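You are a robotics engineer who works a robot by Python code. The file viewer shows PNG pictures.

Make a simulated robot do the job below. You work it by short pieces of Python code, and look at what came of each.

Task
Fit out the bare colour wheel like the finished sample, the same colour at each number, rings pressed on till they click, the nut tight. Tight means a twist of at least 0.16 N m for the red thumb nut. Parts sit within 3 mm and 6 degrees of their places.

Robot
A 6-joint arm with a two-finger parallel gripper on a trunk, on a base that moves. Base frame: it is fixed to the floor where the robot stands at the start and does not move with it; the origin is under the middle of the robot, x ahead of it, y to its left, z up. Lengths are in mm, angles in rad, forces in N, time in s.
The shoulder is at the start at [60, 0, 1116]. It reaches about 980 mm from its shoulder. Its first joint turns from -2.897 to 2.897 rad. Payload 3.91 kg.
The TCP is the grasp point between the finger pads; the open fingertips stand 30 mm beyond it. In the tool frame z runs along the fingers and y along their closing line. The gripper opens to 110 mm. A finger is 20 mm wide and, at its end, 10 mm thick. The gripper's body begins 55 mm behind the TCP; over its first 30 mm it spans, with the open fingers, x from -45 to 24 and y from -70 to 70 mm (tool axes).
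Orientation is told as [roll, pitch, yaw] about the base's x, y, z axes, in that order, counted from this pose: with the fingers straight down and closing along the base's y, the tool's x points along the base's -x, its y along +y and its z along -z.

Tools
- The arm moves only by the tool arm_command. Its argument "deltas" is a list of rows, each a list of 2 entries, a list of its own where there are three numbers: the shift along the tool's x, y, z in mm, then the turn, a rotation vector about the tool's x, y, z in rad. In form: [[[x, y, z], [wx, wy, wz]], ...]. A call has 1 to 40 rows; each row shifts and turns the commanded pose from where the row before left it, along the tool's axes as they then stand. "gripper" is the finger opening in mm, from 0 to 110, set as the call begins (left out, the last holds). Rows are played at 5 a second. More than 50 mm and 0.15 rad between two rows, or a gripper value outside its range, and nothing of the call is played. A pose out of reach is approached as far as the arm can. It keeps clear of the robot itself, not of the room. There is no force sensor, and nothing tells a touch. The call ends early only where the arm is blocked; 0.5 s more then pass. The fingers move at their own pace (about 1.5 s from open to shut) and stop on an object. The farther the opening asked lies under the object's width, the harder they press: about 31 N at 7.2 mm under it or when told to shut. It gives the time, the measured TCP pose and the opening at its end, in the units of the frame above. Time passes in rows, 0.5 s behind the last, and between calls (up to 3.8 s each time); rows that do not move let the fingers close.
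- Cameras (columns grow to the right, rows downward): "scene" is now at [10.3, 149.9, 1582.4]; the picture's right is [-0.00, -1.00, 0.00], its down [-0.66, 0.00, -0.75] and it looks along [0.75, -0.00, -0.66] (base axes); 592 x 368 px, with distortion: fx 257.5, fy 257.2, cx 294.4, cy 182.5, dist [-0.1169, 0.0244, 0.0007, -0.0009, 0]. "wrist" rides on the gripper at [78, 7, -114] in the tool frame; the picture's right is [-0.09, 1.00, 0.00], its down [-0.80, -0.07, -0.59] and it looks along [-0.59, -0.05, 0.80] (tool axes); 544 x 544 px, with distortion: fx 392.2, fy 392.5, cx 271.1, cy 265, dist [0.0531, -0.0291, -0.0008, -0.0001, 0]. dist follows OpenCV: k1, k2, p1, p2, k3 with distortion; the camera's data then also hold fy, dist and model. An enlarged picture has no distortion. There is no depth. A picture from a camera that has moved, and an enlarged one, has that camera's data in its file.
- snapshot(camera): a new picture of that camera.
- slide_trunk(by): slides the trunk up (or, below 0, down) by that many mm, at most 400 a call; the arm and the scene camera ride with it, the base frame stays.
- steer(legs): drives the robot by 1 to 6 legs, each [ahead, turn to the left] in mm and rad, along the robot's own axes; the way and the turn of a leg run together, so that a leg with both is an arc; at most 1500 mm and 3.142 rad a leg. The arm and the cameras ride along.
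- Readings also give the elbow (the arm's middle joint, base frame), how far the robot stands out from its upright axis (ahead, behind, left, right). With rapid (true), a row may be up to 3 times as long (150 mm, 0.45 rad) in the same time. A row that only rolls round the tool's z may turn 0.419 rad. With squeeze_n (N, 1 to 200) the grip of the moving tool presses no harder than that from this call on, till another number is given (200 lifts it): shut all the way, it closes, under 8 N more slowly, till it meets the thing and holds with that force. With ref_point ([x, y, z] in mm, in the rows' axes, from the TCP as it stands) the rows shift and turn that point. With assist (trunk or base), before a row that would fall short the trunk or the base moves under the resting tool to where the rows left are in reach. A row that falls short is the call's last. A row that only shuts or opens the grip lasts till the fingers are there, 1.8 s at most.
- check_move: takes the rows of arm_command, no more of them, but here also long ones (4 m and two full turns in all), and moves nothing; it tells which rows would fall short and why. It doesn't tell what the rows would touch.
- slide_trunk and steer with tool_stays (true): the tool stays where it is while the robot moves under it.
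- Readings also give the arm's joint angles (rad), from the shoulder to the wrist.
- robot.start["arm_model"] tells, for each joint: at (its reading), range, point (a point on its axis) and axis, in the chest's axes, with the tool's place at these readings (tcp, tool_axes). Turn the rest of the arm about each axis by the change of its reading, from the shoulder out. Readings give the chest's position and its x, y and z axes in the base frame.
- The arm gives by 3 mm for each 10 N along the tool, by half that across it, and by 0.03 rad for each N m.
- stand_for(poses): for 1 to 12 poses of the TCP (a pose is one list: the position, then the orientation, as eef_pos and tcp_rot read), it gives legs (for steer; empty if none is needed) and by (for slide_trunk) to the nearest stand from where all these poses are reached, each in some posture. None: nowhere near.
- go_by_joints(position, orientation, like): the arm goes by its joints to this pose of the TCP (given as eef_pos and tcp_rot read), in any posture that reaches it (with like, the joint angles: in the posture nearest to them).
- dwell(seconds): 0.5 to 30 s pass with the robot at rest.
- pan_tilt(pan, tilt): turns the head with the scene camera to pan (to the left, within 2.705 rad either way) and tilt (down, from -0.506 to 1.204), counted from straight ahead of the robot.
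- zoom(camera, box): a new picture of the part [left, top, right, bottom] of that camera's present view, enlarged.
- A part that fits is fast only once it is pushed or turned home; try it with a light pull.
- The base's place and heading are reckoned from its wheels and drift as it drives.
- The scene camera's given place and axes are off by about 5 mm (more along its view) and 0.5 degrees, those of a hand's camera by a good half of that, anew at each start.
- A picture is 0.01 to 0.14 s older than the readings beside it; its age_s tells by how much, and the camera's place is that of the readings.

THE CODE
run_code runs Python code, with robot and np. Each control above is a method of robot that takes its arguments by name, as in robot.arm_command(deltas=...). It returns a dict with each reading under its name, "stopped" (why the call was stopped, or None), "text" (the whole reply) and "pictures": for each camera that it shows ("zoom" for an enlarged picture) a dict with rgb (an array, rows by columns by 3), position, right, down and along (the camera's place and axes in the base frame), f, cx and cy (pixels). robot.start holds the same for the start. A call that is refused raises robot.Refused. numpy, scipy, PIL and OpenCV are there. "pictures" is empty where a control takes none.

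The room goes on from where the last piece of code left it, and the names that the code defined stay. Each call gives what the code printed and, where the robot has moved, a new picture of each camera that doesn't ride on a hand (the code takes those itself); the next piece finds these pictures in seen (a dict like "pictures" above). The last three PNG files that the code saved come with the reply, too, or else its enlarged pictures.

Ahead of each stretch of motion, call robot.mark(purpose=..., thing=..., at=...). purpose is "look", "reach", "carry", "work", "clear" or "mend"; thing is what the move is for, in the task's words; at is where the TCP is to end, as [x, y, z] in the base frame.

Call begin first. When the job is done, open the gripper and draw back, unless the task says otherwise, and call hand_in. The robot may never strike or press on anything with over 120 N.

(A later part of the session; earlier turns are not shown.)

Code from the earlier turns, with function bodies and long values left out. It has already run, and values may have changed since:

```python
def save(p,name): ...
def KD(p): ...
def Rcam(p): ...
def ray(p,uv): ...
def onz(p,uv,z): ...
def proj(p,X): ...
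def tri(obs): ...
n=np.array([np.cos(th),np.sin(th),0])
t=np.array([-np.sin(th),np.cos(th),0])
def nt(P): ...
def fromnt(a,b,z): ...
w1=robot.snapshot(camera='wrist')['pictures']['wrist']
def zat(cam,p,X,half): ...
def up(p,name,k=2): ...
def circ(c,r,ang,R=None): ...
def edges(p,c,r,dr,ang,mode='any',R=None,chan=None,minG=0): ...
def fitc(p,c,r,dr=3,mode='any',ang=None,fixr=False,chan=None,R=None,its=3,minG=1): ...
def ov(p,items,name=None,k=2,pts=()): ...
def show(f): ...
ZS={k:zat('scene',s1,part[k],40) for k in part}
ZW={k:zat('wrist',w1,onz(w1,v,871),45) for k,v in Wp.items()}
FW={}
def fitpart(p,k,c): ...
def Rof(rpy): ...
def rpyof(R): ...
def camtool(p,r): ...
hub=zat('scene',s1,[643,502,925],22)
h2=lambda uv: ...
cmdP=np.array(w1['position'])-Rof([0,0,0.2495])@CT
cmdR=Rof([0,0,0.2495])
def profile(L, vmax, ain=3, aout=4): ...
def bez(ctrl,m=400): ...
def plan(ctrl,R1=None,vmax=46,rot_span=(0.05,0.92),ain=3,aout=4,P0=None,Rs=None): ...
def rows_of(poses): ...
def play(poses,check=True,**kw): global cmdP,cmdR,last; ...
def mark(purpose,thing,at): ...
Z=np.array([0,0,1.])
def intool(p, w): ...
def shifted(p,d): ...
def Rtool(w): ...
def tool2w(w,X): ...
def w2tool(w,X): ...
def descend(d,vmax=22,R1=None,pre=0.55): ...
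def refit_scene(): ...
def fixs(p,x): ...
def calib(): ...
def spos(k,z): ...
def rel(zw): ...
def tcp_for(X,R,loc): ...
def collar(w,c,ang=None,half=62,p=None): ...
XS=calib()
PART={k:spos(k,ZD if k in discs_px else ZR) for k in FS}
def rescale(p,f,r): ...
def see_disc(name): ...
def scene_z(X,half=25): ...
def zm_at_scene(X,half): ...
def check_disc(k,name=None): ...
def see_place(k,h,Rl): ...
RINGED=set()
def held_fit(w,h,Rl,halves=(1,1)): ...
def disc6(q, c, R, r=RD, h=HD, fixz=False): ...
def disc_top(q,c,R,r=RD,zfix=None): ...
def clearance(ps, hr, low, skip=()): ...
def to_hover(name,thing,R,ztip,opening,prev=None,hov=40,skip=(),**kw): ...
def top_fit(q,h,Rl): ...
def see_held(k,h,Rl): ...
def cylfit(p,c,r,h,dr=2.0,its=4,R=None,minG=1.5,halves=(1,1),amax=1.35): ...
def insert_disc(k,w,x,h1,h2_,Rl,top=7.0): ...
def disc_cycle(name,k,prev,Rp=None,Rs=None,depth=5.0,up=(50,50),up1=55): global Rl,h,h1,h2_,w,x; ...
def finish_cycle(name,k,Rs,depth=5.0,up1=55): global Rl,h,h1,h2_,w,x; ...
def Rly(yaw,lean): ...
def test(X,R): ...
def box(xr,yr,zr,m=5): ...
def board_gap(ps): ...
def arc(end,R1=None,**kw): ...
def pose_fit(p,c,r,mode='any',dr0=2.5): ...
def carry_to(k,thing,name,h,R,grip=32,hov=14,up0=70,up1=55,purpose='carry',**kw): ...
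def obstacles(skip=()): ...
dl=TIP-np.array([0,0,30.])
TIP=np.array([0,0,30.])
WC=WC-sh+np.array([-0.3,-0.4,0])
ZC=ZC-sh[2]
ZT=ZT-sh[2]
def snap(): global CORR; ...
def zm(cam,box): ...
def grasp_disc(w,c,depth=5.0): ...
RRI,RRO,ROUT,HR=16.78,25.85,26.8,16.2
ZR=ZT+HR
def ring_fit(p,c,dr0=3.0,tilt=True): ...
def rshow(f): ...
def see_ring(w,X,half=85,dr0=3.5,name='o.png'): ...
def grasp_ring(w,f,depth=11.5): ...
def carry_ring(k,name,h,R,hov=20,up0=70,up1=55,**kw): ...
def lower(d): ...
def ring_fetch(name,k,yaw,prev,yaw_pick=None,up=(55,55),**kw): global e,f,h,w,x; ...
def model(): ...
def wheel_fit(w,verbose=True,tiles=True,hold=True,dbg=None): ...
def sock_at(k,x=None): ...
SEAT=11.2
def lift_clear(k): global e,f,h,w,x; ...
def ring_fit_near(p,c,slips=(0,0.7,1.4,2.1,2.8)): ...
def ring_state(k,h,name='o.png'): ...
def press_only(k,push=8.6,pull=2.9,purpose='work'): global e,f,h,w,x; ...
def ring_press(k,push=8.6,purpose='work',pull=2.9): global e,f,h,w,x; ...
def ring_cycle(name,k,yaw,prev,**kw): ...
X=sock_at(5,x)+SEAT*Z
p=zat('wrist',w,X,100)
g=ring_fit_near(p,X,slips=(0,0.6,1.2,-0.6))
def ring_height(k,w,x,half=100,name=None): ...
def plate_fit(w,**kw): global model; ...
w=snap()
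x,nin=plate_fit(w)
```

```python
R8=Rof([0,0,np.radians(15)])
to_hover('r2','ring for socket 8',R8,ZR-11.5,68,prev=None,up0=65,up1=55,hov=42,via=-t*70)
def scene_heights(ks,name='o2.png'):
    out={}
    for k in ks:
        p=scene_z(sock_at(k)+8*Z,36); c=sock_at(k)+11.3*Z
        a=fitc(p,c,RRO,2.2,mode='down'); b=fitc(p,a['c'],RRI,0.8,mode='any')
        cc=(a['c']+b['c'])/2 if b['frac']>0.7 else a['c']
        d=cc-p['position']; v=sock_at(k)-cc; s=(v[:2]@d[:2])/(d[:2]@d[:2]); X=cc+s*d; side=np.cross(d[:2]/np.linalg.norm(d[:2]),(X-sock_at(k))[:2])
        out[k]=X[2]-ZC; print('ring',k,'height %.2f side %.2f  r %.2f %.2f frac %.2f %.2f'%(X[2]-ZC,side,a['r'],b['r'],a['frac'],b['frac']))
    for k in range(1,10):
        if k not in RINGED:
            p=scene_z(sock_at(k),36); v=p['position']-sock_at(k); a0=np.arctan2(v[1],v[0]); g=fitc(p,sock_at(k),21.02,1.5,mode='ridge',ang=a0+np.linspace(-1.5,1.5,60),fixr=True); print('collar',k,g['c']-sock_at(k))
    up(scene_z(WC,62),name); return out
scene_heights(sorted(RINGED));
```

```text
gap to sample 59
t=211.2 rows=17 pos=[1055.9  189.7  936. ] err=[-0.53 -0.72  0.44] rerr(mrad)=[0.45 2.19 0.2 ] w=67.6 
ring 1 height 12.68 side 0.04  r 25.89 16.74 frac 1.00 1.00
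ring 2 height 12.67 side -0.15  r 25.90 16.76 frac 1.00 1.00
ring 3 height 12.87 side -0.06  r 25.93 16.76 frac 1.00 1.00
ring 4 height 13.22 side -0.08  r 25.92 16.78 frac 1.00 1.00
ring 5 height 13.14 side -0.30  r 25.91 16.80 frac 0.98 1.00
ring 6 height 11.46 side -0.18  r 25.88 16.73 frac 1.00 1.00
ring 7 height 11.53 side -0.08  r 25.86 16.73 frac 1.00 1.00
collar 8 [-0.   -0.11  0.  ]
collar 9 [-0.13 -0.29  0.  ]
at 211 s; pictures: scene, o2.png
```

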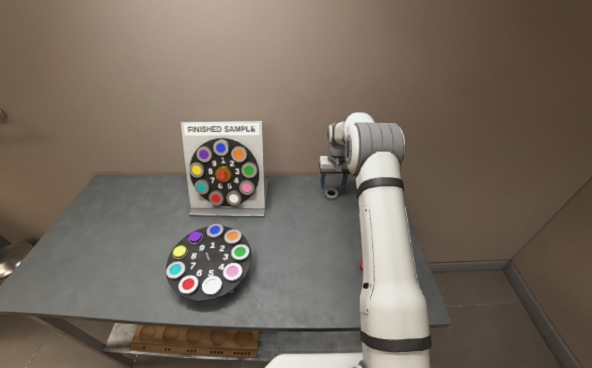

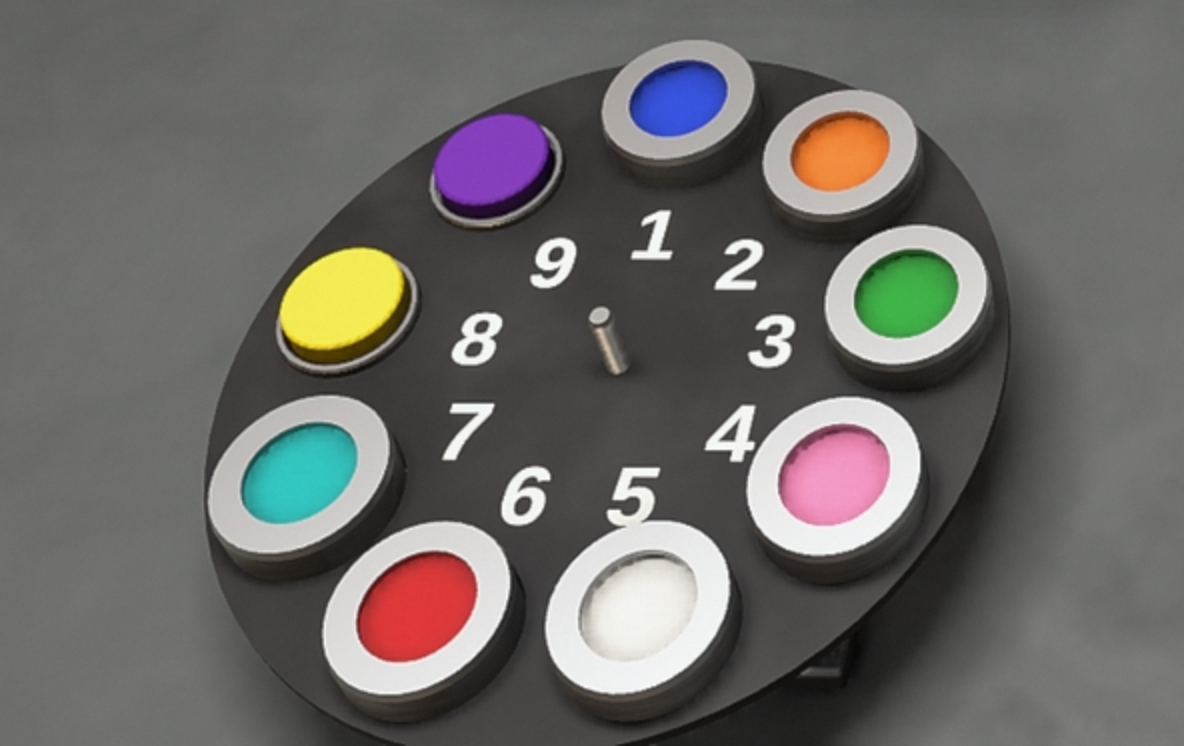

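```python
PROUD={1,2,3,4,5}
_model=model
def model():
    P,N,S,Gp=_model(); P=P.copy(); P[np.isin(Gp,list(PROUD)),2]+=1.45; P[np.isin(Gp,list(RINGED)),2]+=0.1; return P,N,S,Gp
def after_release(k):
    mark('clear','ring for socket %d'%k,cmdP+30*Z); play([(cmdP,cmdR)],gripper=68)
    w=snap(); x,nin=plate_fit(w); g=ring_height(k,w,x,half=110,name='o.png'); return (g['c']-sock_at(k,x))[2]
w=snap(); f=see_ring(w,PART['r2']); assert f['frac']>0.5 and abs(f['c'][2]-ZR)<3
h=grasp_ring(w,f); assert abs(h[0])<3 and abs(h[1])<3 and 9.5<30-h[2]<13.5
h=carry_ring(8,'r2',h,R8,via=-t*70-n*60)
w,x,f,h,e=ring_state(8,h); assert f['frac']>0.5 and np.abs(f['tilt']).max()<1.5 and np.abs(x[:3]).max()<4
ok=ring_press(8,push=9.2,pull=1.6)
if ok: print(after_release(8))
```

```text
ring c=[1055.75  191.95  873.95] tilt=[-0.18  0.11] rms=0.027 frac=1.00
descend [  1.07   1.41 -43.93]
t=212.3 rows=4 pos=[1057.2  191.6  891.5] err=[-0.3  -0.23 -0.13] rerr(mrad)=[0.45 2.19 0.2 ] w=67.6 
ring c=[1056.65  191.52  874.15] tilt=[-0.18  0.08] rms=0.032 frac=0.97
in tool [ -0.2   -0.6  -11.61]
clearance 15.3 gap 53 0
t=213.1 rows=1 pos=[1057.5  191.7  891.2] err=[ 0.   -0.13 -0.43] rerr(mrad)=[0.45 2.19 0.2 ] w=52.3 
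t=217.1 rows=18 pos=[637.7 586.9 972.5] err=[-1.86 -1.26  2.25] rerr(mrad)=[0.45 2.19 0.2 ] w=51.7 
wheel [-1.05  0.55 -0.7 ] rot(mrad) [ 1.11 -1.63  3.1 ] rms 0.078 {0: (561, 562), 1: (32, 33), 2: (26, 26), 7: (143, 143), 9: (24, 27), 10: (76, 76)}
ring c=[636.69 588.48 953.99] tilt=[-0.13  0.11] rms=0.029 frac=0.89 in tool [ 0.26  0.01 17.47] ring - socket [-1.91 -0.27 35.05]
lower [  1.91   0.27 -23.54]
t=218.2 rows=4 pos=[639.7 587.2 947.8] err=[-1.77 -1.23  1.09] rerr(mrad)=[1.93 0.52 0.2 ] w=51.7 
wheel [ 1.07  0.18 -0.52] rot(mrad) [ 0.45 -2.81  3.33] rms 0.073 {0: (509, 512), 2: (0, 1), 7: (139, 139), 9: (43, 43), 10: (75, 75)}
ring c=[641.24 588.11 931.41] tilt=[0.02 0.11] rms=0.030 frac=0.94 in tool [ 0.25  0.01 17.5 ] ring - socket [ 0.47 -0.28 12.41]
t=219.2 rows=3 pos=[639.1 587.5 946.5] err=[-2.1  -1.16  8.65] rerr(mrad)=[ 7.54 -1.08  2.21] w=51.7 
wheel [-0.5  -0.75  0.13] rot(mrad) [ 0.42 -4.9   4.55] rms 0.074 {0: (499, 503), 7: (142, 142), 9: (41, 41), 10: (74, 74)}
ring c=[639.35 587.61 930.71] tilt=[-0.14  0.21] rms=0.032 frac=0.91 in tool [ 0.34  0.03 16.63] ring - socket [ 0.15  0.15 11.25]
t=219.9 rows=3 pos=[639.2 587.5 946.3] err=[-2.   -1.16 -1.08] rerr(mrad)=[ 5.35 -0.64  0.21] w=51.8 
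wheel [-0.72 -0.13 -0.48] rot(mrad) [ 0.55 -5.32  4.3 ] rms 0.073 {0: (494, 500), 7: (142, 142), 9: (38, 39), 10: (73, 73)}
ring c=[639.13 588.25 930.05] tilt=[-0.19  0.19] rms=0.031 frac=0.93 in tool [ 0.37  0.03 16.19] ring - socket [ 0.15  0.17 11.25]
pull 1.6 mm
HOLDS
t=220.7 rows=1 pos=[639.4 588.3 948.7] err=[-1.8  -0.36  1.32] rerr(mrad)=[ 7.28 -0.12  0.21] w=68.1 
wheel [-2.05 -0.26 -0.1 ] rot(mrad) [ 1.49 -2.3   1.13] rms 0.064 {0: (441, 443), 9: (36, 38), 10: (46, 46)}
ring 8 - socket [ 0.26  0.24 11.12] tilt [-0.15  0.08] frac 0.94
11.123071828664138
at 221 s; pictures: scene, o.png
```

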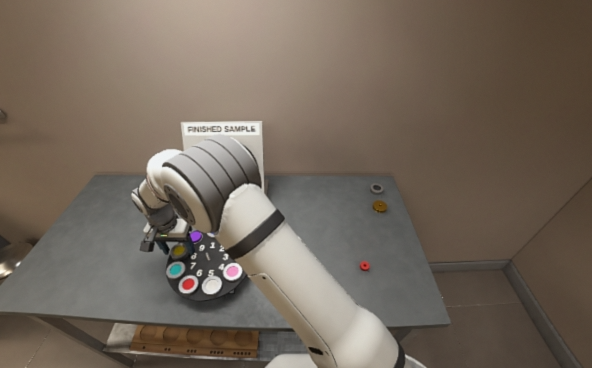

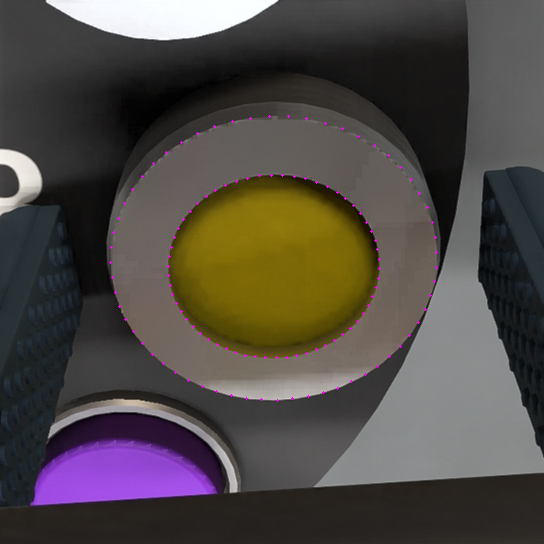

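```python
Rq=Rof([0,0,np.radians(8)])
to_hover('r1','ring for socket 9',Rq,ZR-11.5,68,prev=None,up0=65,up1=55,hov=42,via=-t*60-n*80)
scene_heights(sorted(RINGED));
```

```text
gap to sample 85
t=225.5 rows=21 pos=[1133.9   13.9  935.5] err=[ 1.65 -0.65 -0.06] rerr(mrad)=[0.99 0.14 0.37] w=68.1 
ring 1 height 12.64 side 0.04  r 25.90 16.74 frac 1.00 1.00
ring 2 height 12.61 side -0.17  r 25.90 16.76 frac 1.00 1.00
ring 3 height 12.74 side -0.09  r 25.94 16.77 frac 1.00 1.00
ring 4 height 13.03 side -0.08  r 25.93 16.78 frac 1.00 1.00
ring 5 height 12.93 side -0.26  r 25.92 16.81 frac 0.97 1.00
ring 6 height 11.29 side -0.13  r 25.89 16.73 frac 1.00 1.00
ring 7 height 11.45 side -0.02  r 25.87 16.74 frac 1.00 1.00
ring 8 height 11.43 side -0.09  r 25.86 16.74 frac 1.00 1.00
collar 9 [-0.16 -0.31  0.  ]
at 225 s; pictures: scene, o2.png
```

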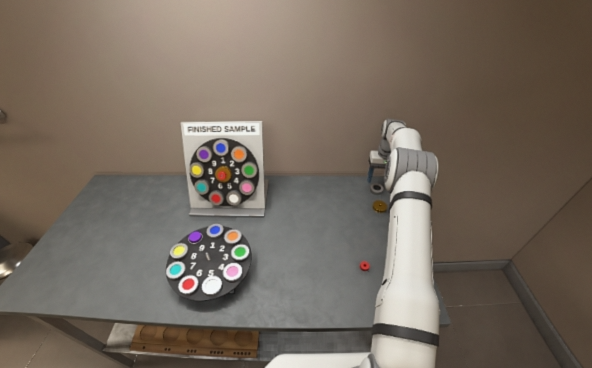

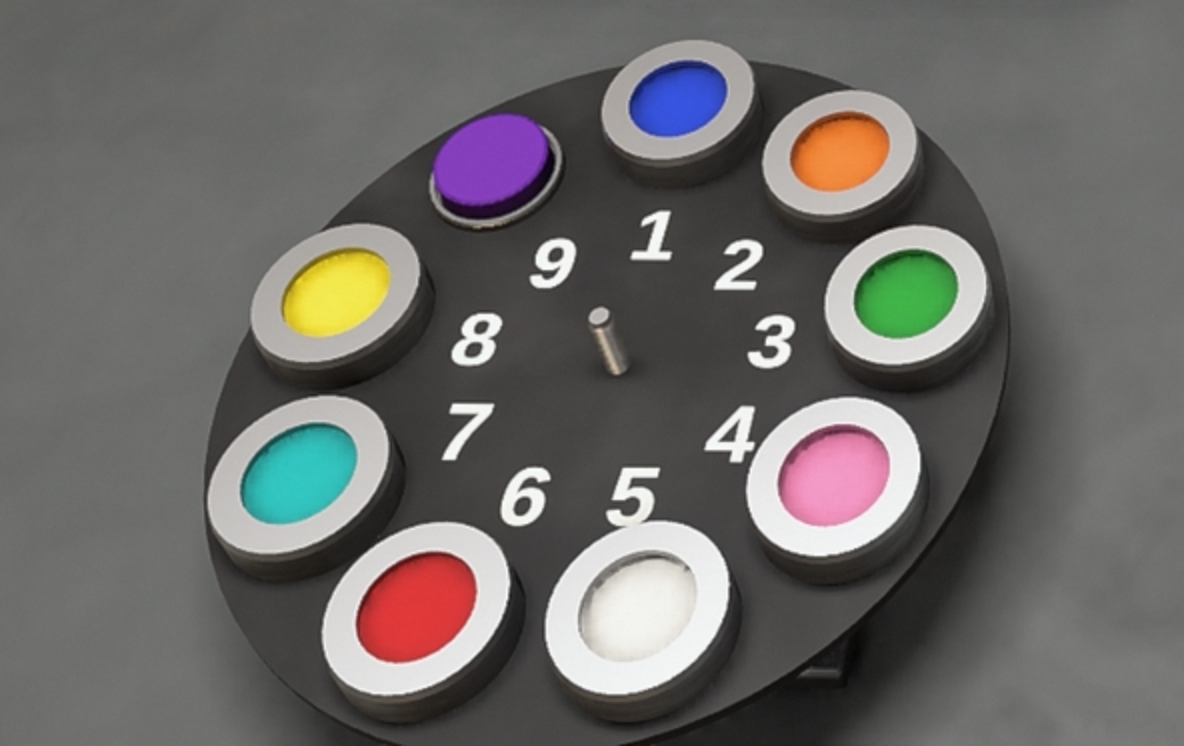

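```python
w=snap(); f=see_ring(w,PART['r1']); assert f['frac']>0.5 and abs(f['c'][2]-ZR)<3
h=grasp_ring(w,f); assert abs(h[0])<3 and abs(h[1])<3 and 9.5<30-h[2]<13.5
R9=Rof([0,0,np.radians(-24)])
h=carry_ring(9,'r1',h,R9,via=-t*30-n*120)
w,x,f,h,e=ring_state(9,h); assert f['frac']>0.5 and np.abs(f['tilt']).max()<1.5 and np.abs(x[:3]).max()<4
ok=ring_press(9,push=9.2,pull=1.6)
if ok: print(after_release(9))
```

```text
ring c=[1132.42   14.47  874.42] tilt=[-0.11  0.02] rms=0.028 frac=1.00
descend [  0.62   0.91 -43.16]
t=226.7 rows=4 pos=[1133.9   15.4  892.7] err=[ 1.03 -0.06  0.29] rerr(mrad)=[0.71 2.12 0.37] w=68.1 
ring c=[1134.03   14.79  875.73] tilt=[-0.08  0.22] rms=0.030 frac=0.99
in tool [  0.24  -0.19 -12.12]
clearance 12.7 gap 68 0
t=227.4 rows=1 pos=[1133.7   15.4  892.9] err=[ 0.83 -0.06  0.49] rerr(mrad)=[0.71 2.12 0.37] w=52.1 
t=231.8 rows=20 pos=[700.3 568.1 971. ] err=[-1.56 -2.07  1.26] rerr(mrad)=[6.19 1.62 0.87] w=52.1 
wheel [-1.67 -0.78 -0.6 ] rot(mrad) [0.01 1.22 7.29] rms 0.074 {0: (613, 613), 1: (31, 45), 2: (23, 26), 3: (0, 43), 8: (117, 137), 10: (72, 72)}
ring c=[700.23 568.08 952.26] tilt=[0.24 0.22] rms=0.034 frac=0.94 in tool [-0.68 -0.01 17.99] ring - socket [ 0.26 -1.41 33.41]
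lower [ -0.26   1.41 -22.21]
t=232.9 rows=4 pos=[700.7 570.6 949.9] err=[-0.9  -0.97  2.36] rerr(mrad)=[6.19 1.62 0.87] w=52.1 
wheel [-0.73  1.    0.14] rot(mrad) [1.04 0.49 6.38] rms 0.077 {0: (528, 530), 1: (23, 33), 8: (142, 145), 10: (69, 69)}
ring c=[700.88 571.77 932.74] tilt=[0.13 0.08] rms=0.027 frac=0.94 in tool [-0.69 -0.   18.01] ring - socket [ 0.06  0.45 13.16]
t=233.6 rows=3 pos=[699.7 570.5 948.5] err=[-1.93 -0.79 10.14] rerr(mrad)=[ 9.44 -0.91  1.87] w=52.6 
wheel [-0.87 -1.81  0.65] rot(mrad) [1.3  2.76 5.35] rms 0.076 {0: (521, 524), 1: (20, 29), 8: (139, 144), 10: (65, 65)}
ring c=[700.8  568.58 931.55] tilt=[0.17 0.06] rms=0.032 frac=0.93 in tool [-0.63  0.05 17.82] ring - socket [ 0.13  0.05 11.23]
t=234.4 rows=3 pos=[699.6 570.5 948.2] err=[-2.03 -0.79 -0.37] rerr(mrad)=[ 9.44 -0.9   3.87] w=52.2 
wheel [-0.97 -1.78  1.07] rot(mrad) [0.67 0.94 6.98] rms 0.078 {0: (520, 523), 1: (18, 26), 8: (142, 144), 10: (67, 67)}
ring c=[700.79 568.6  931.72] tilt=[-0.02  0.22] rms=0.030 frac=0.94 in tool [-0.69  0.06 17.36] ring - socket [ 0.19  0.08 11.21]
pull 1.7 mm
HOLDS
t=235.2 rows=1 pos=[700.2 568.8 951. ] err=[-1.43 -2.49  2.43] rerr(mrad)=[-0.71 -4.06  1.88] w=68.3 
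wheel [-0.4  -1.11  0.34] rot(mrad) [0.53 0.9  5.58] rms 0.050 {0: (445, 445), 10: (41, 41)}
ring 9 - socket [ 0.19  0.16 11.07] tilt [-0.05  0.18] frac 0.94
11.065718446925985
at 235 s; pictures: scene, o.png
```

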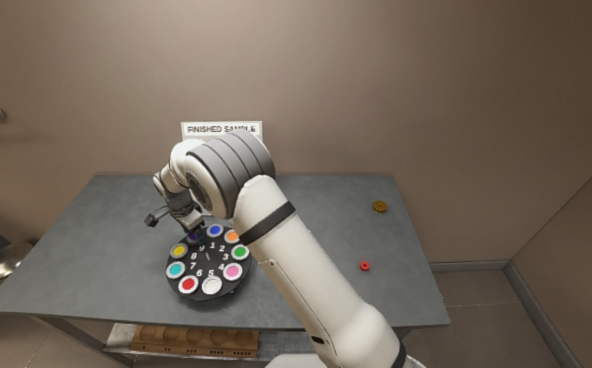

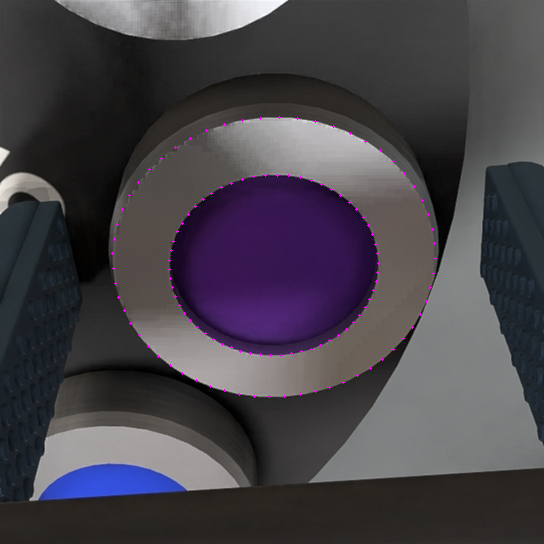

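```python
ZPR=930.3-0.75+30
def over(k,dz): return np.r_[sock_at(k)[:2],ZPR+dz]
mark('clear','ring for socket 9',cmdP+22*Z)
play([(cmdP+8*Z,cmdR),(cmdP+18*Z,cmdR),(cmdP+23*Z,cmdR)])
mark('mend','ring for socket 1',over(1,0))
play(plan([cmdP+6*Z,over(1,18),over(1,12)],vmax=28,ain=1.5,aout=2),gripper=33)
w=snap(); x,nin=plate_fit(w,hold=False); g=ring_height(1,w,x,half=105,name='o.png'); dxy=(g['c']-tool2w(w,TIP))*[1,1,0]; print(dxy,(tool2w(w,TIP)-g['c'])[2])
assert np.linalg.norm(dxy)<4
B=cmdP*[1,1,0]+dxy
play([(B+(ZPR+s)*Z,cmdR) for s in (5,0,-5,-9,-11)])
w=snap(); x,nin=plate_fit(w,hold=False); g=ring_height(1,w,x,half=105); print('tip over ring',(tool2w(w,TIP)-g['c'])[2])
play([(B+(ZPR+s)*Z,cmdR) for s in (-3,6,12)])
w=snap(); x,nin=plate_fit(w,hold=False); g=ring_height(1,w,x,half=105,name='o.png'); ring_height(9,w,x);
```

```text
t=236.2 rows=3 pos=[700.5 569.3 972.1] err=[-1.13 -1.99  0.53] rerr(mrad)=[-0.71 -4.06  1.88] w=68.3 
t=237.5 rows=4 pos=[735.9 514.6 972.5] err=[-1.61 -2.14  0.95] rerr(mrad)=[-0.71 -4.06  1.88] w=33.0 
wheel [-0.81 -0.44  0.34] rot(mrad) [-0.12  2.1   6.28] rms 0.044 {0: (437, 439), 10: (110, 113)}
ring 1 - socket [ 0.31  0.18 12.27] tilt [-0.19  0.22] frac 0.82
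[ 0.95  1.05 -0.  ] 10.785264911911554
t=238.7 rows=5 pos=[737.7 516.1 961.7] err=[-0.77 -1.69 13.15] rerr(mrad)=[ 1.12 -4.87  3.89] w=33.2 
wheel [-1.02  0.31  0.78] rot(mrad) [1.11 1.57 4.8 ] rms 0.044 {0: (423, 425), 10: (102, 106)}
ring 1 - socket [ 0.2   0.17 11.23] tilt [-0.08  0.16] frac 0.80
tip over ring 0.8821841914340212
t=239.6 rows=3 pos=[737.9 516.6 974. ] err=[-0.57 -1.19  2.45] rerr(mrad)=[-0.71 -4.06  1.88] w=33.5 
wheel [-1.52 -0.23  2.21] rot(mrad) [-0.26  2.58  5.45] rms 0.047 {0: (428, 430), 10: (110, 112)}
ring 1 - socket [ 0.22  0.16 11.2 ] tilt [-0.09  0.21] frac 0.85
ring 9 - socket [ 0.13  0.2  11.13] tilt [-0.05  0.2 ] frac 0.75
at 240 s; pictures: scene, o.png
```

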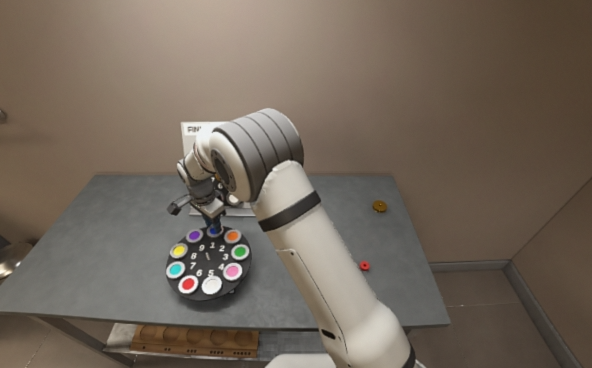

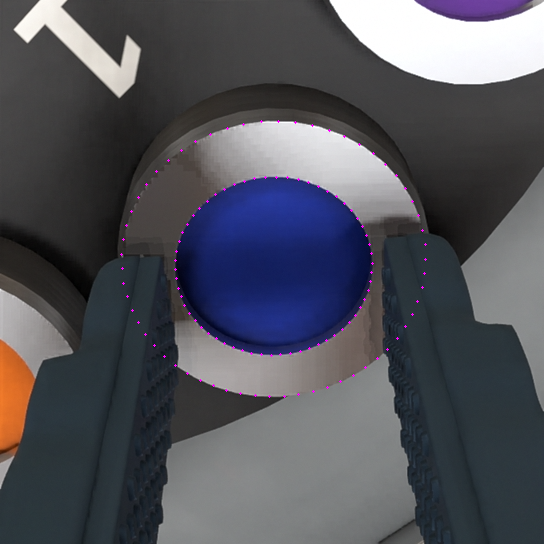

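```python
PROUD.discard(1); off=dxy.copy()
for k in (2,3,4,5):
    B=np.r_[sock_at(k)[:2],0]+off
    mark('mend','ring for socket %d'%k,B+ZPR*Z)
    ps=plan([cmdP+5*Z,B+(ZPR+18)*Z,B+(ZPR+9)*Z],vmax=28,ain=1.5,aout=2)
    play(ps+[(B+(ZPR+s)*Z,cmdR) for s in (3,-2,-7,-10.5,-10.5,-10.5,-3,6,12)])
    w=snap(); x,nin=plate_fit(w,hold=False); g=ring_height(k,w,x,half=105,name='o.png'); hh=(g['c']-sock_at(k,x))[2]
    d=(g['c']-tool2w(w,TIP))*[1,1,0]; print(d); off=off+0.5*d
    assert hh<11.85
    PROUD.discard(k)
```

```text
t=242.6 rows=13 pos=[730.5 451.6 972.3] err=[-1.04 -2.12  0.75] rerr(mrad)=[-2.54 -3.25  1.88] w=33.5 
wheel [-1.11  0.15  1.73] rot(mrad) [-0.32  2.87  4.35] rms 0.049 {0: (322, 323), 10: (75, 76)}
ring 2 - socket [ 0.26  0.11 11.36] tilt [-0.06  0.24] frac 0.85
[-0.32  0.13 -0.  ]
t=245.5 rows=13 pos=[683.5 408.  973.4] err=[-1.39 -1.16  1.85] rerr(mrad)=[-0.1   2.23  3.88] w=33.5 
wheel [-1.11 -0.77  2.07] rot(mrad) [1.31 4.72 3.83] rms 0.061 {0: (414, 418), 10: (119, 121)}
ring 3 - socket [ 0.2  -0.   11.46] tilt [0.04 0.11] frac 0.89
[ 0.03 -0.13 -0.  ]
t=248.4 rows=13 pos=[618.7 403.7 970.9] err=[-1.92 -1.09 -0.65] rerr(mrad)=[-0.1   2.23  3.88] w=33.5 
wheel [-0.85  0.55  0.96] rot(mrad) [ 0.46  3.22 -0.28] rms 0.054 {0: (604, 605), 10: (69, 69)}
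ring 4 - socket [ 0.13 -0.01 11.55] tilt [-0.18  0.09] frac 0.83
[ 0.9   0.37 -0.  ]
t=251.5 rows=13 pos=[567.8 440.4 973.2] err=[-1.25 -2.6   1.65] rerr(mrad)=[-0.1   2.23  3.88] w=33.5 
wheel [ 0.34 -0.16  0.98] rot(mrad) [ 3.24  3.5  -0.86] rms 0.043 {0: (429, 431), 10: (38, 38)}
ring 5 - socket [-0.01  0.04 11.55] tilt [-0.22 -0.11] frac 0.73
[ 0.12 -0.61 -0.  ]
at 251 s; pictures: scene, o.png
```

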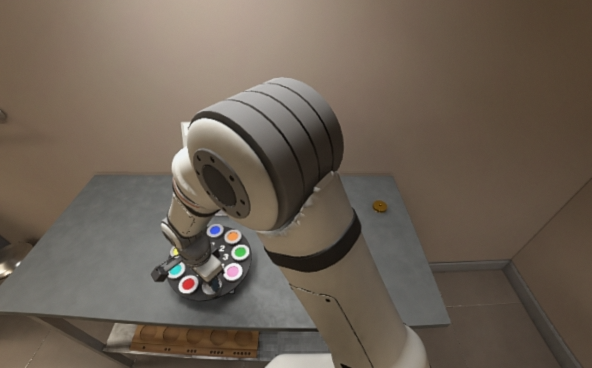

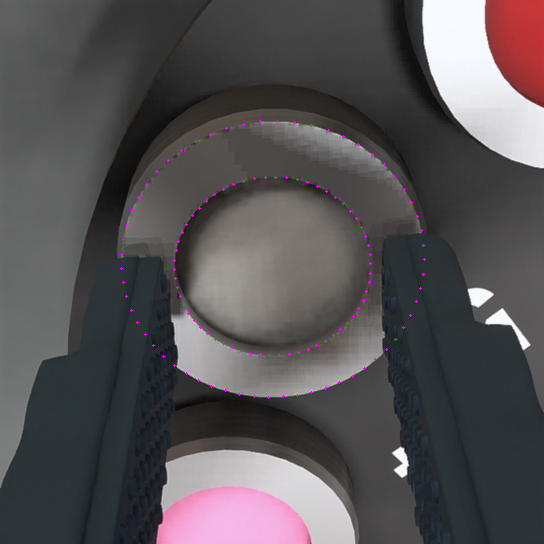

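```python
RW_=Rof([0,0,0.3])
PART['washer']=spos('washer',ZT+16)
to_hover('washer','brass hub washer',RW_,ZT+6,72,prev=None,up0=40,up1=60,hov=42)
scene_heights(sorted(RINGED))
w=snap(); X=PART['washer']; p=zat('wrist',w,X,82); up(p,'o.png'); wp=p
up(fixs(zm('scene',[205,160,243,190]),XS),'o3.png')
```

```text
gap to sample 162
t=255.5 rows=18 pos=[1034.4   -0.3  937. ] err=[-0.4  -0.83  0.14] rerr(mrad)=[-0.59  1.91 -2.  ] w=72.4 
ring 1 height 11.58 side -0.12  r 25.85 16.71 frac 1.00 1.00
ring 2 height 11.61 side -0.10  r 25.87 16.73 frac 1.00 1.00
ring 3 height 11.62 side -0.30  r 25.89 16.73 frac 1.00 1.00
ring 4 height 11.81 side -0.44  r 25.88 16.76 frac 1.00 1.00
ring 5 height 11.75 side -0.29  r 25.87 16.78 frac 1.00 1.00
ring 6 height 11.52 side -0.33  r 25.89 16.73 frac 1.00 1.00
ring 7 height 11.60 side -0.22  r 25.86 16.73 frac 1.00 1.00
ring 8 height 11.58 side -0.28  r 25.86 16.74 frac 1.00 1.00
ring 9 height 11.51 side -0.28  r 25.86 16.73 frac 1.00 1.00
at 255 s; pictures: scene, o2.png, o.png, o3.png
```

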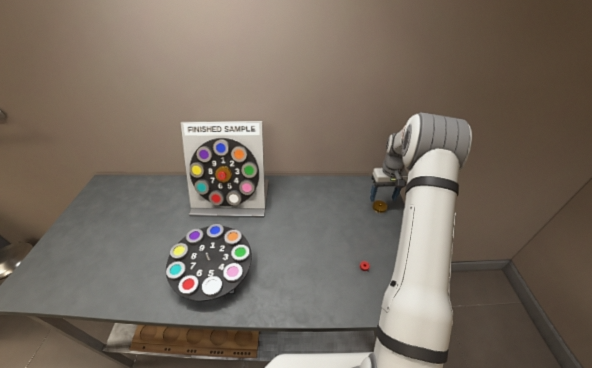

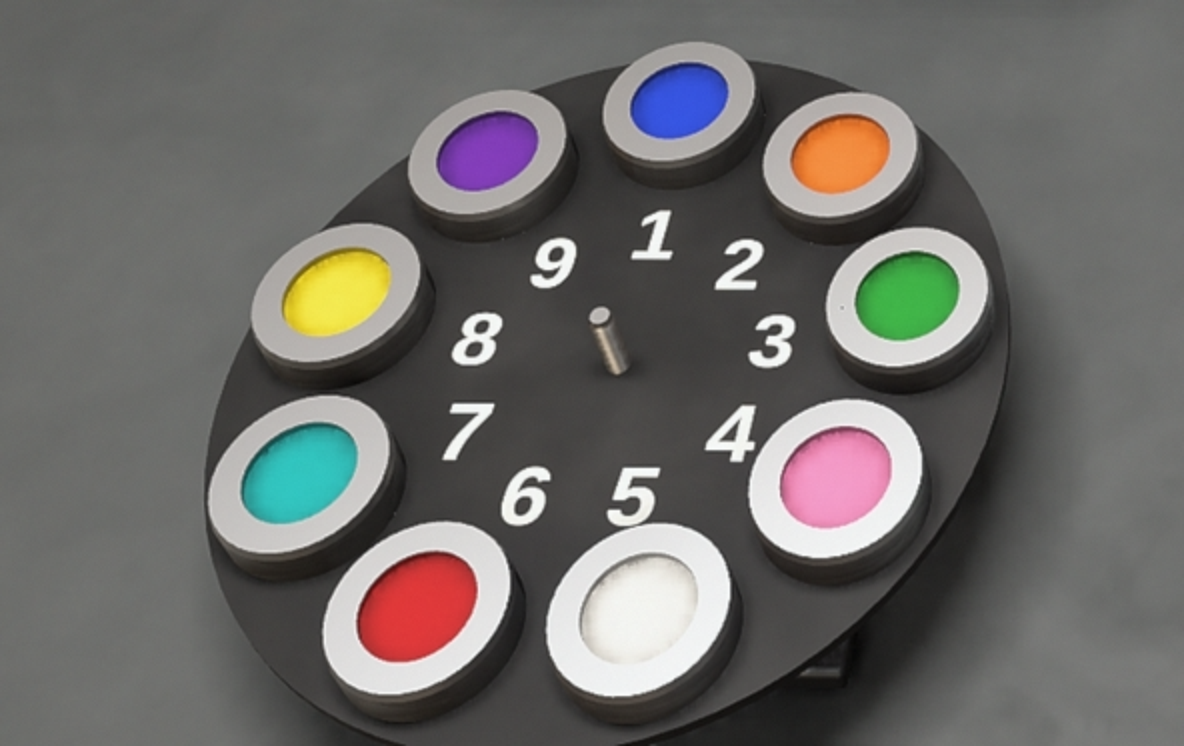

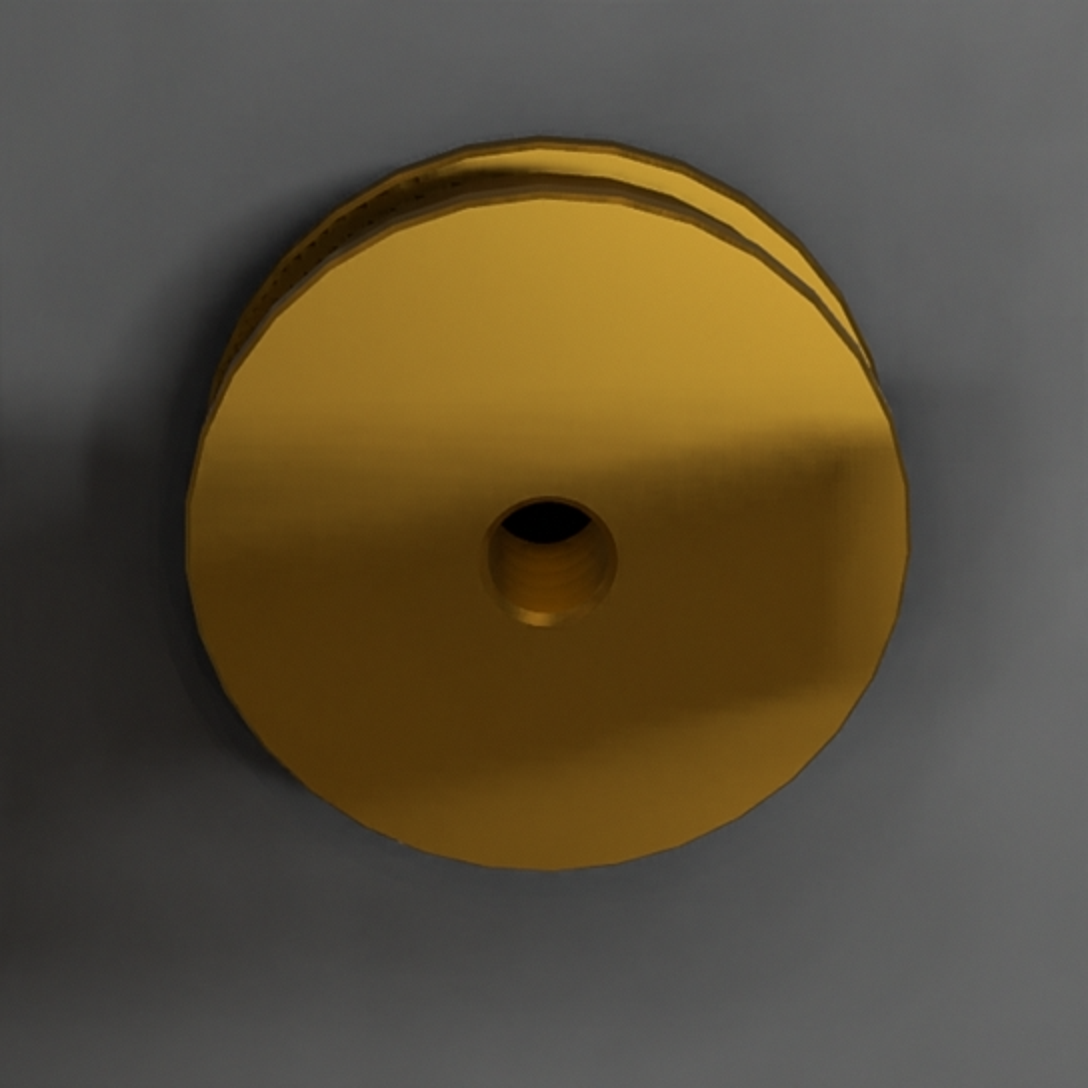

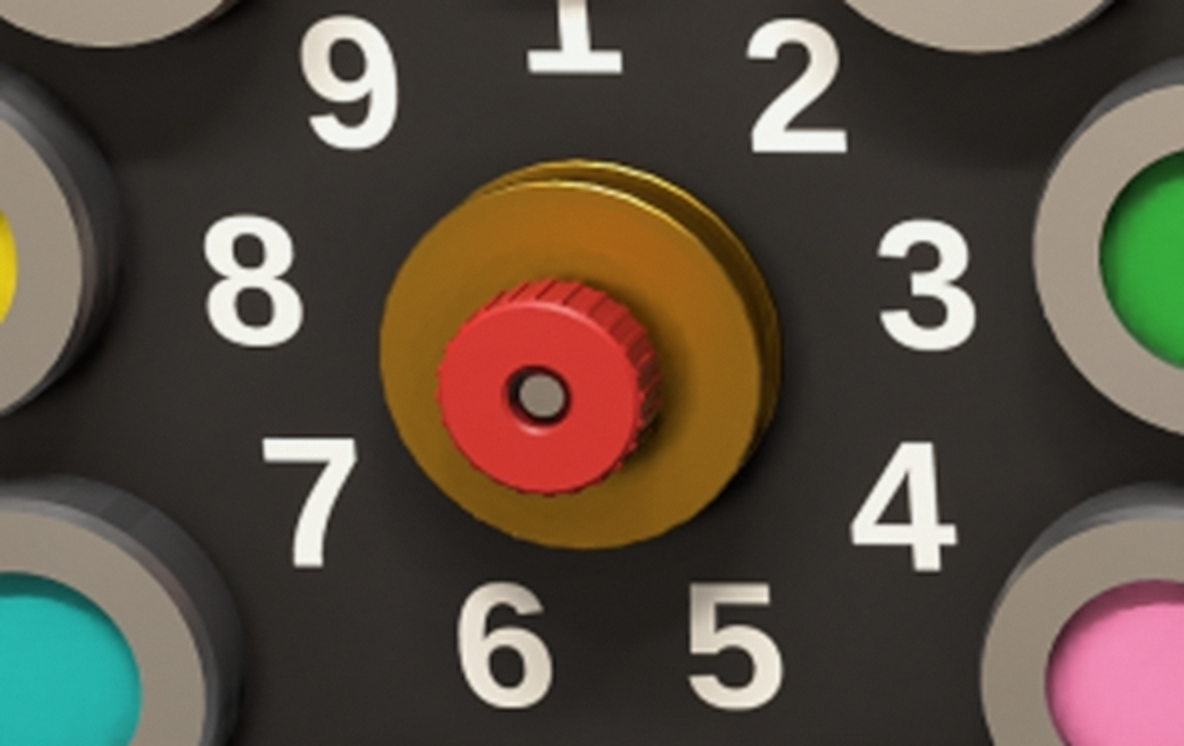

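```python
p=wp; o=np.array(p['position']); c=onz(p,h2((548,530)),ZT+14)
ft=fitc(p,c,26.3,1.2); print('top',show(ft))
v=o-ft['c']; a0=np.arctan2(v[1],v[0]); an=a0+np.linspace(-1.2,1.2,70)
ffar=fitc(p,ft['c'],ft['r'],0.6,ang=an+np.pi); print('far',show(ffar))
fh=fitc(p,ft['c'],5,0.7); print('hole',show(fh))
for hh in (12,13,14,15):
    g=fitc(p,ft['c']-hh*Z,ft['r']+0.3,0.9,ang=an,mode='up',minG=1,its=2); print(hh,g['c']-ft['c'],'%.2f %.2f %.2f'%(g['r'],g['rms'],g['frac']))
ps_=fixs(ZS['washer'],XS)
for z in (13,14,15):
    g=fitc(ps_,spos('washer',ZT+z),26.5,1.5); print('scene',z,show(g))
pw=dict(ZW['washer']); pw['position']=np.array(pw['position'])-Rtool(w1)@dl
g=fitc(pw,onz(pw,proj(ZW['washer'],FW['washer']['c']),ZT+14),26.5,1.0); print('far wrist',show(g))
hubf=fixs(hub,XS)
for z in (22,23,24,25): print('stud top',z,onz(hubf,h2((570,286)),ZC+z)-WC)
g=fitc(hubf,onz(hubf,h2((570,286)),ZC+23),3,0.8,mode='down'); print(show(g))
print(np.linalg.norm(onz(hubf,h2((565,365)),ZC+8)-onz(hubf,h2((633,340)),ZC+8)))
ov(p,[(ft['c'],ft['r']),(fh['c'],fh['r']),(ft['c']-14*Z,ft['r']+.3)],'o.png');
```

```text
top c=[1035.76    1.43  872.86] r=26.10 rms=0.20 frac=0.47
far c=[1034.32    0.93  872.86] r=27.92 rms=0.16 frac=0.39
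hole c=[1036.75    1.53  872.86] r=4.75 rms=0.14 frac=0.76
12 [ -0.09  -0.09 -12.  ] 25.96 0.13 0.81
13 [  0.16   0.05 -13.  ] 25.96 0.13 0.83
14 [  0.56   0.13 -14.  ] 26.10 0.13 0.81
15 [  1.11   0.18 -15.  ] 26.38 0.14 0.86
scene 13 c=[1037.87   -0.15  871.86] r=27.02 rms=0.09 frac=1.00
scene 14 c=[1036.85    0.07  872.86] r=26.98 rms=0.09 frac=1.00
scene 15 c=[1035.83    0.29  873.86] r=26.94 rms=0.09 frac=1.00
far wrist c=[1036.54   -0.28  872.86] r=26.51 rms=0.08 frac=0.78
stud top 22 [ 1.   0.8 22. ]
stud top 23 [ 0.48  0.27 23.  ]
stud top 24 [-0.04 -0.27 24.  ]
stud top 25 [-0.56 -0.81 25.  ]
c=[646.58 494.66 942.76] r=3.00 rms=0.04 frac=1.00
7.558668842861774
at 255 s; pictures: o.png
```

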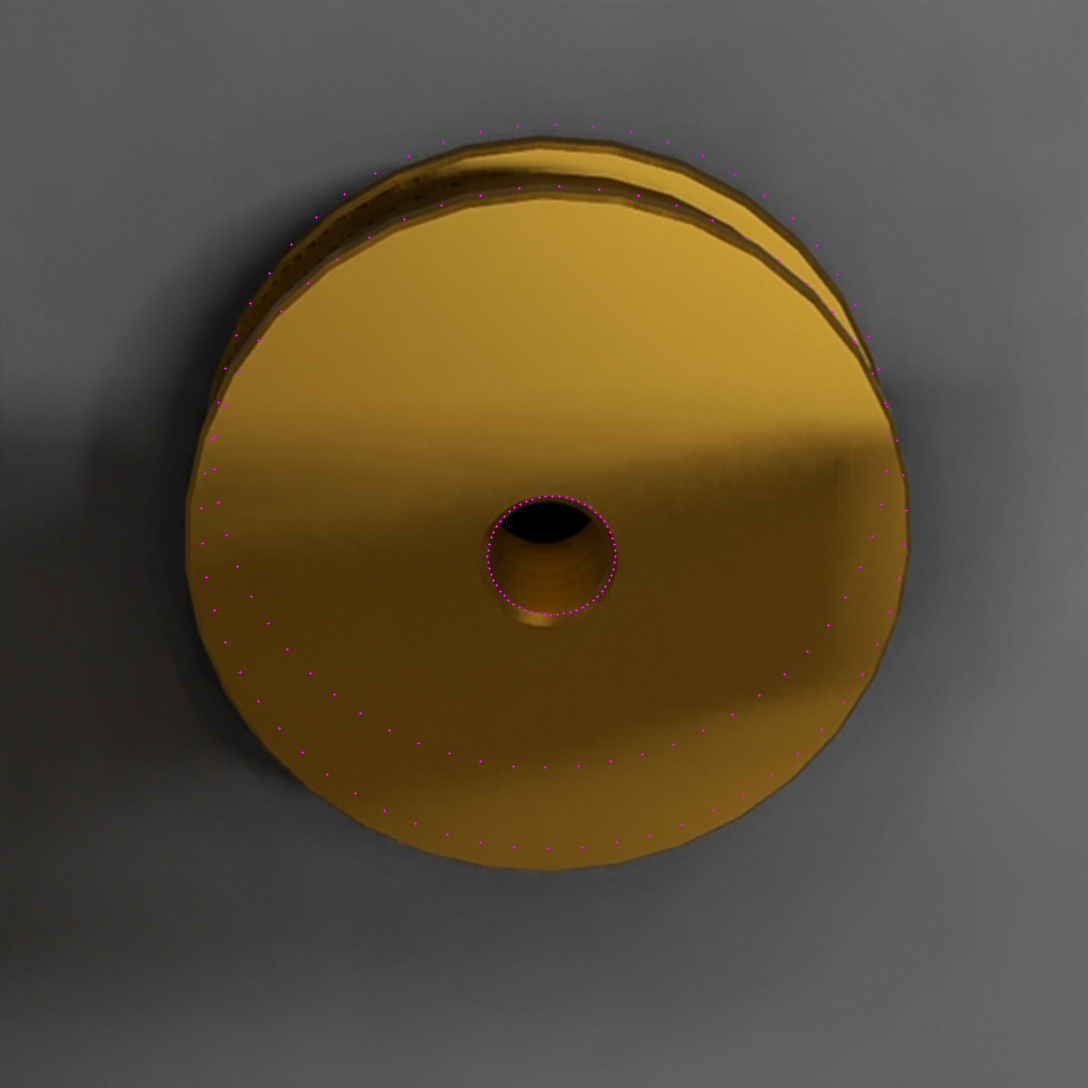

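```python
c=onz(p,h2((549,561)),ZT+14)
ft=fitc(p,c,26.6,0.8); print('top',show(ft))
g=cylfit(p,c,26.9,13,dr=1.0); print('outline',show(g))
fs_=fitc(p,ft['c'],ft['r']+0.2,0.6,ang=an+np.pi,its=1); print('far',show(fs_))
fh=fitc(p,ft['c'],5.1,0.4,its=1); print('hole',show(fh))
for hh in (12,13,14,15,16):
    g=fitc(p,ft['c']-hh*Z,ft['r']+0.3,0.9,ang=an,mode='up',minG=1,its=2); print(hh,g['c']-ft['c'],'%.2f %.2f %.2f'%(g['r'],g['rms'],g['frac']))
ov(p,[(ft['c'],ft['r']),(ft['c'],5.1),(ft['c']-14*Z,ft['r']+.3),(ft['c']-14*Z,4.4)],'o.png');
up(ZS['washer'],'o2.png',3); print(tool2w(w,[0,0,0])-cmdP)
```

```text
top c=[1037.24    1.32  872.86] r=26.66 rms=0.11 frac=0.96
outline c=[1036.95    1.23  872.86] r=26.89 rms=0.09 frac=0.81
far c=[1036.99    1.2   872.86] r=26.87 rms=0.08 frac=1.00
hole c=[1037.24    1.36  872.86] r=5.19 rms=0.07 frac=0.95
12 [ -1.65   0.04 -12.  ] 25.89 0.13 0.80
13 [ -0.98   0.07 -13.  ] 26.29 0.12 0.81
14 [ -0.9    0.25 -14.  ] 26.12 0.13 0.83
15 [ -0.41   0.32 -15.  ] 26.35 0.14 0.86
16 [  0.32   0.31 -16.  ] 26.81 0.12 0.84
[ 0.24 -0.77  0.85]
at 255 s; pictures: o.png, o2.png
```

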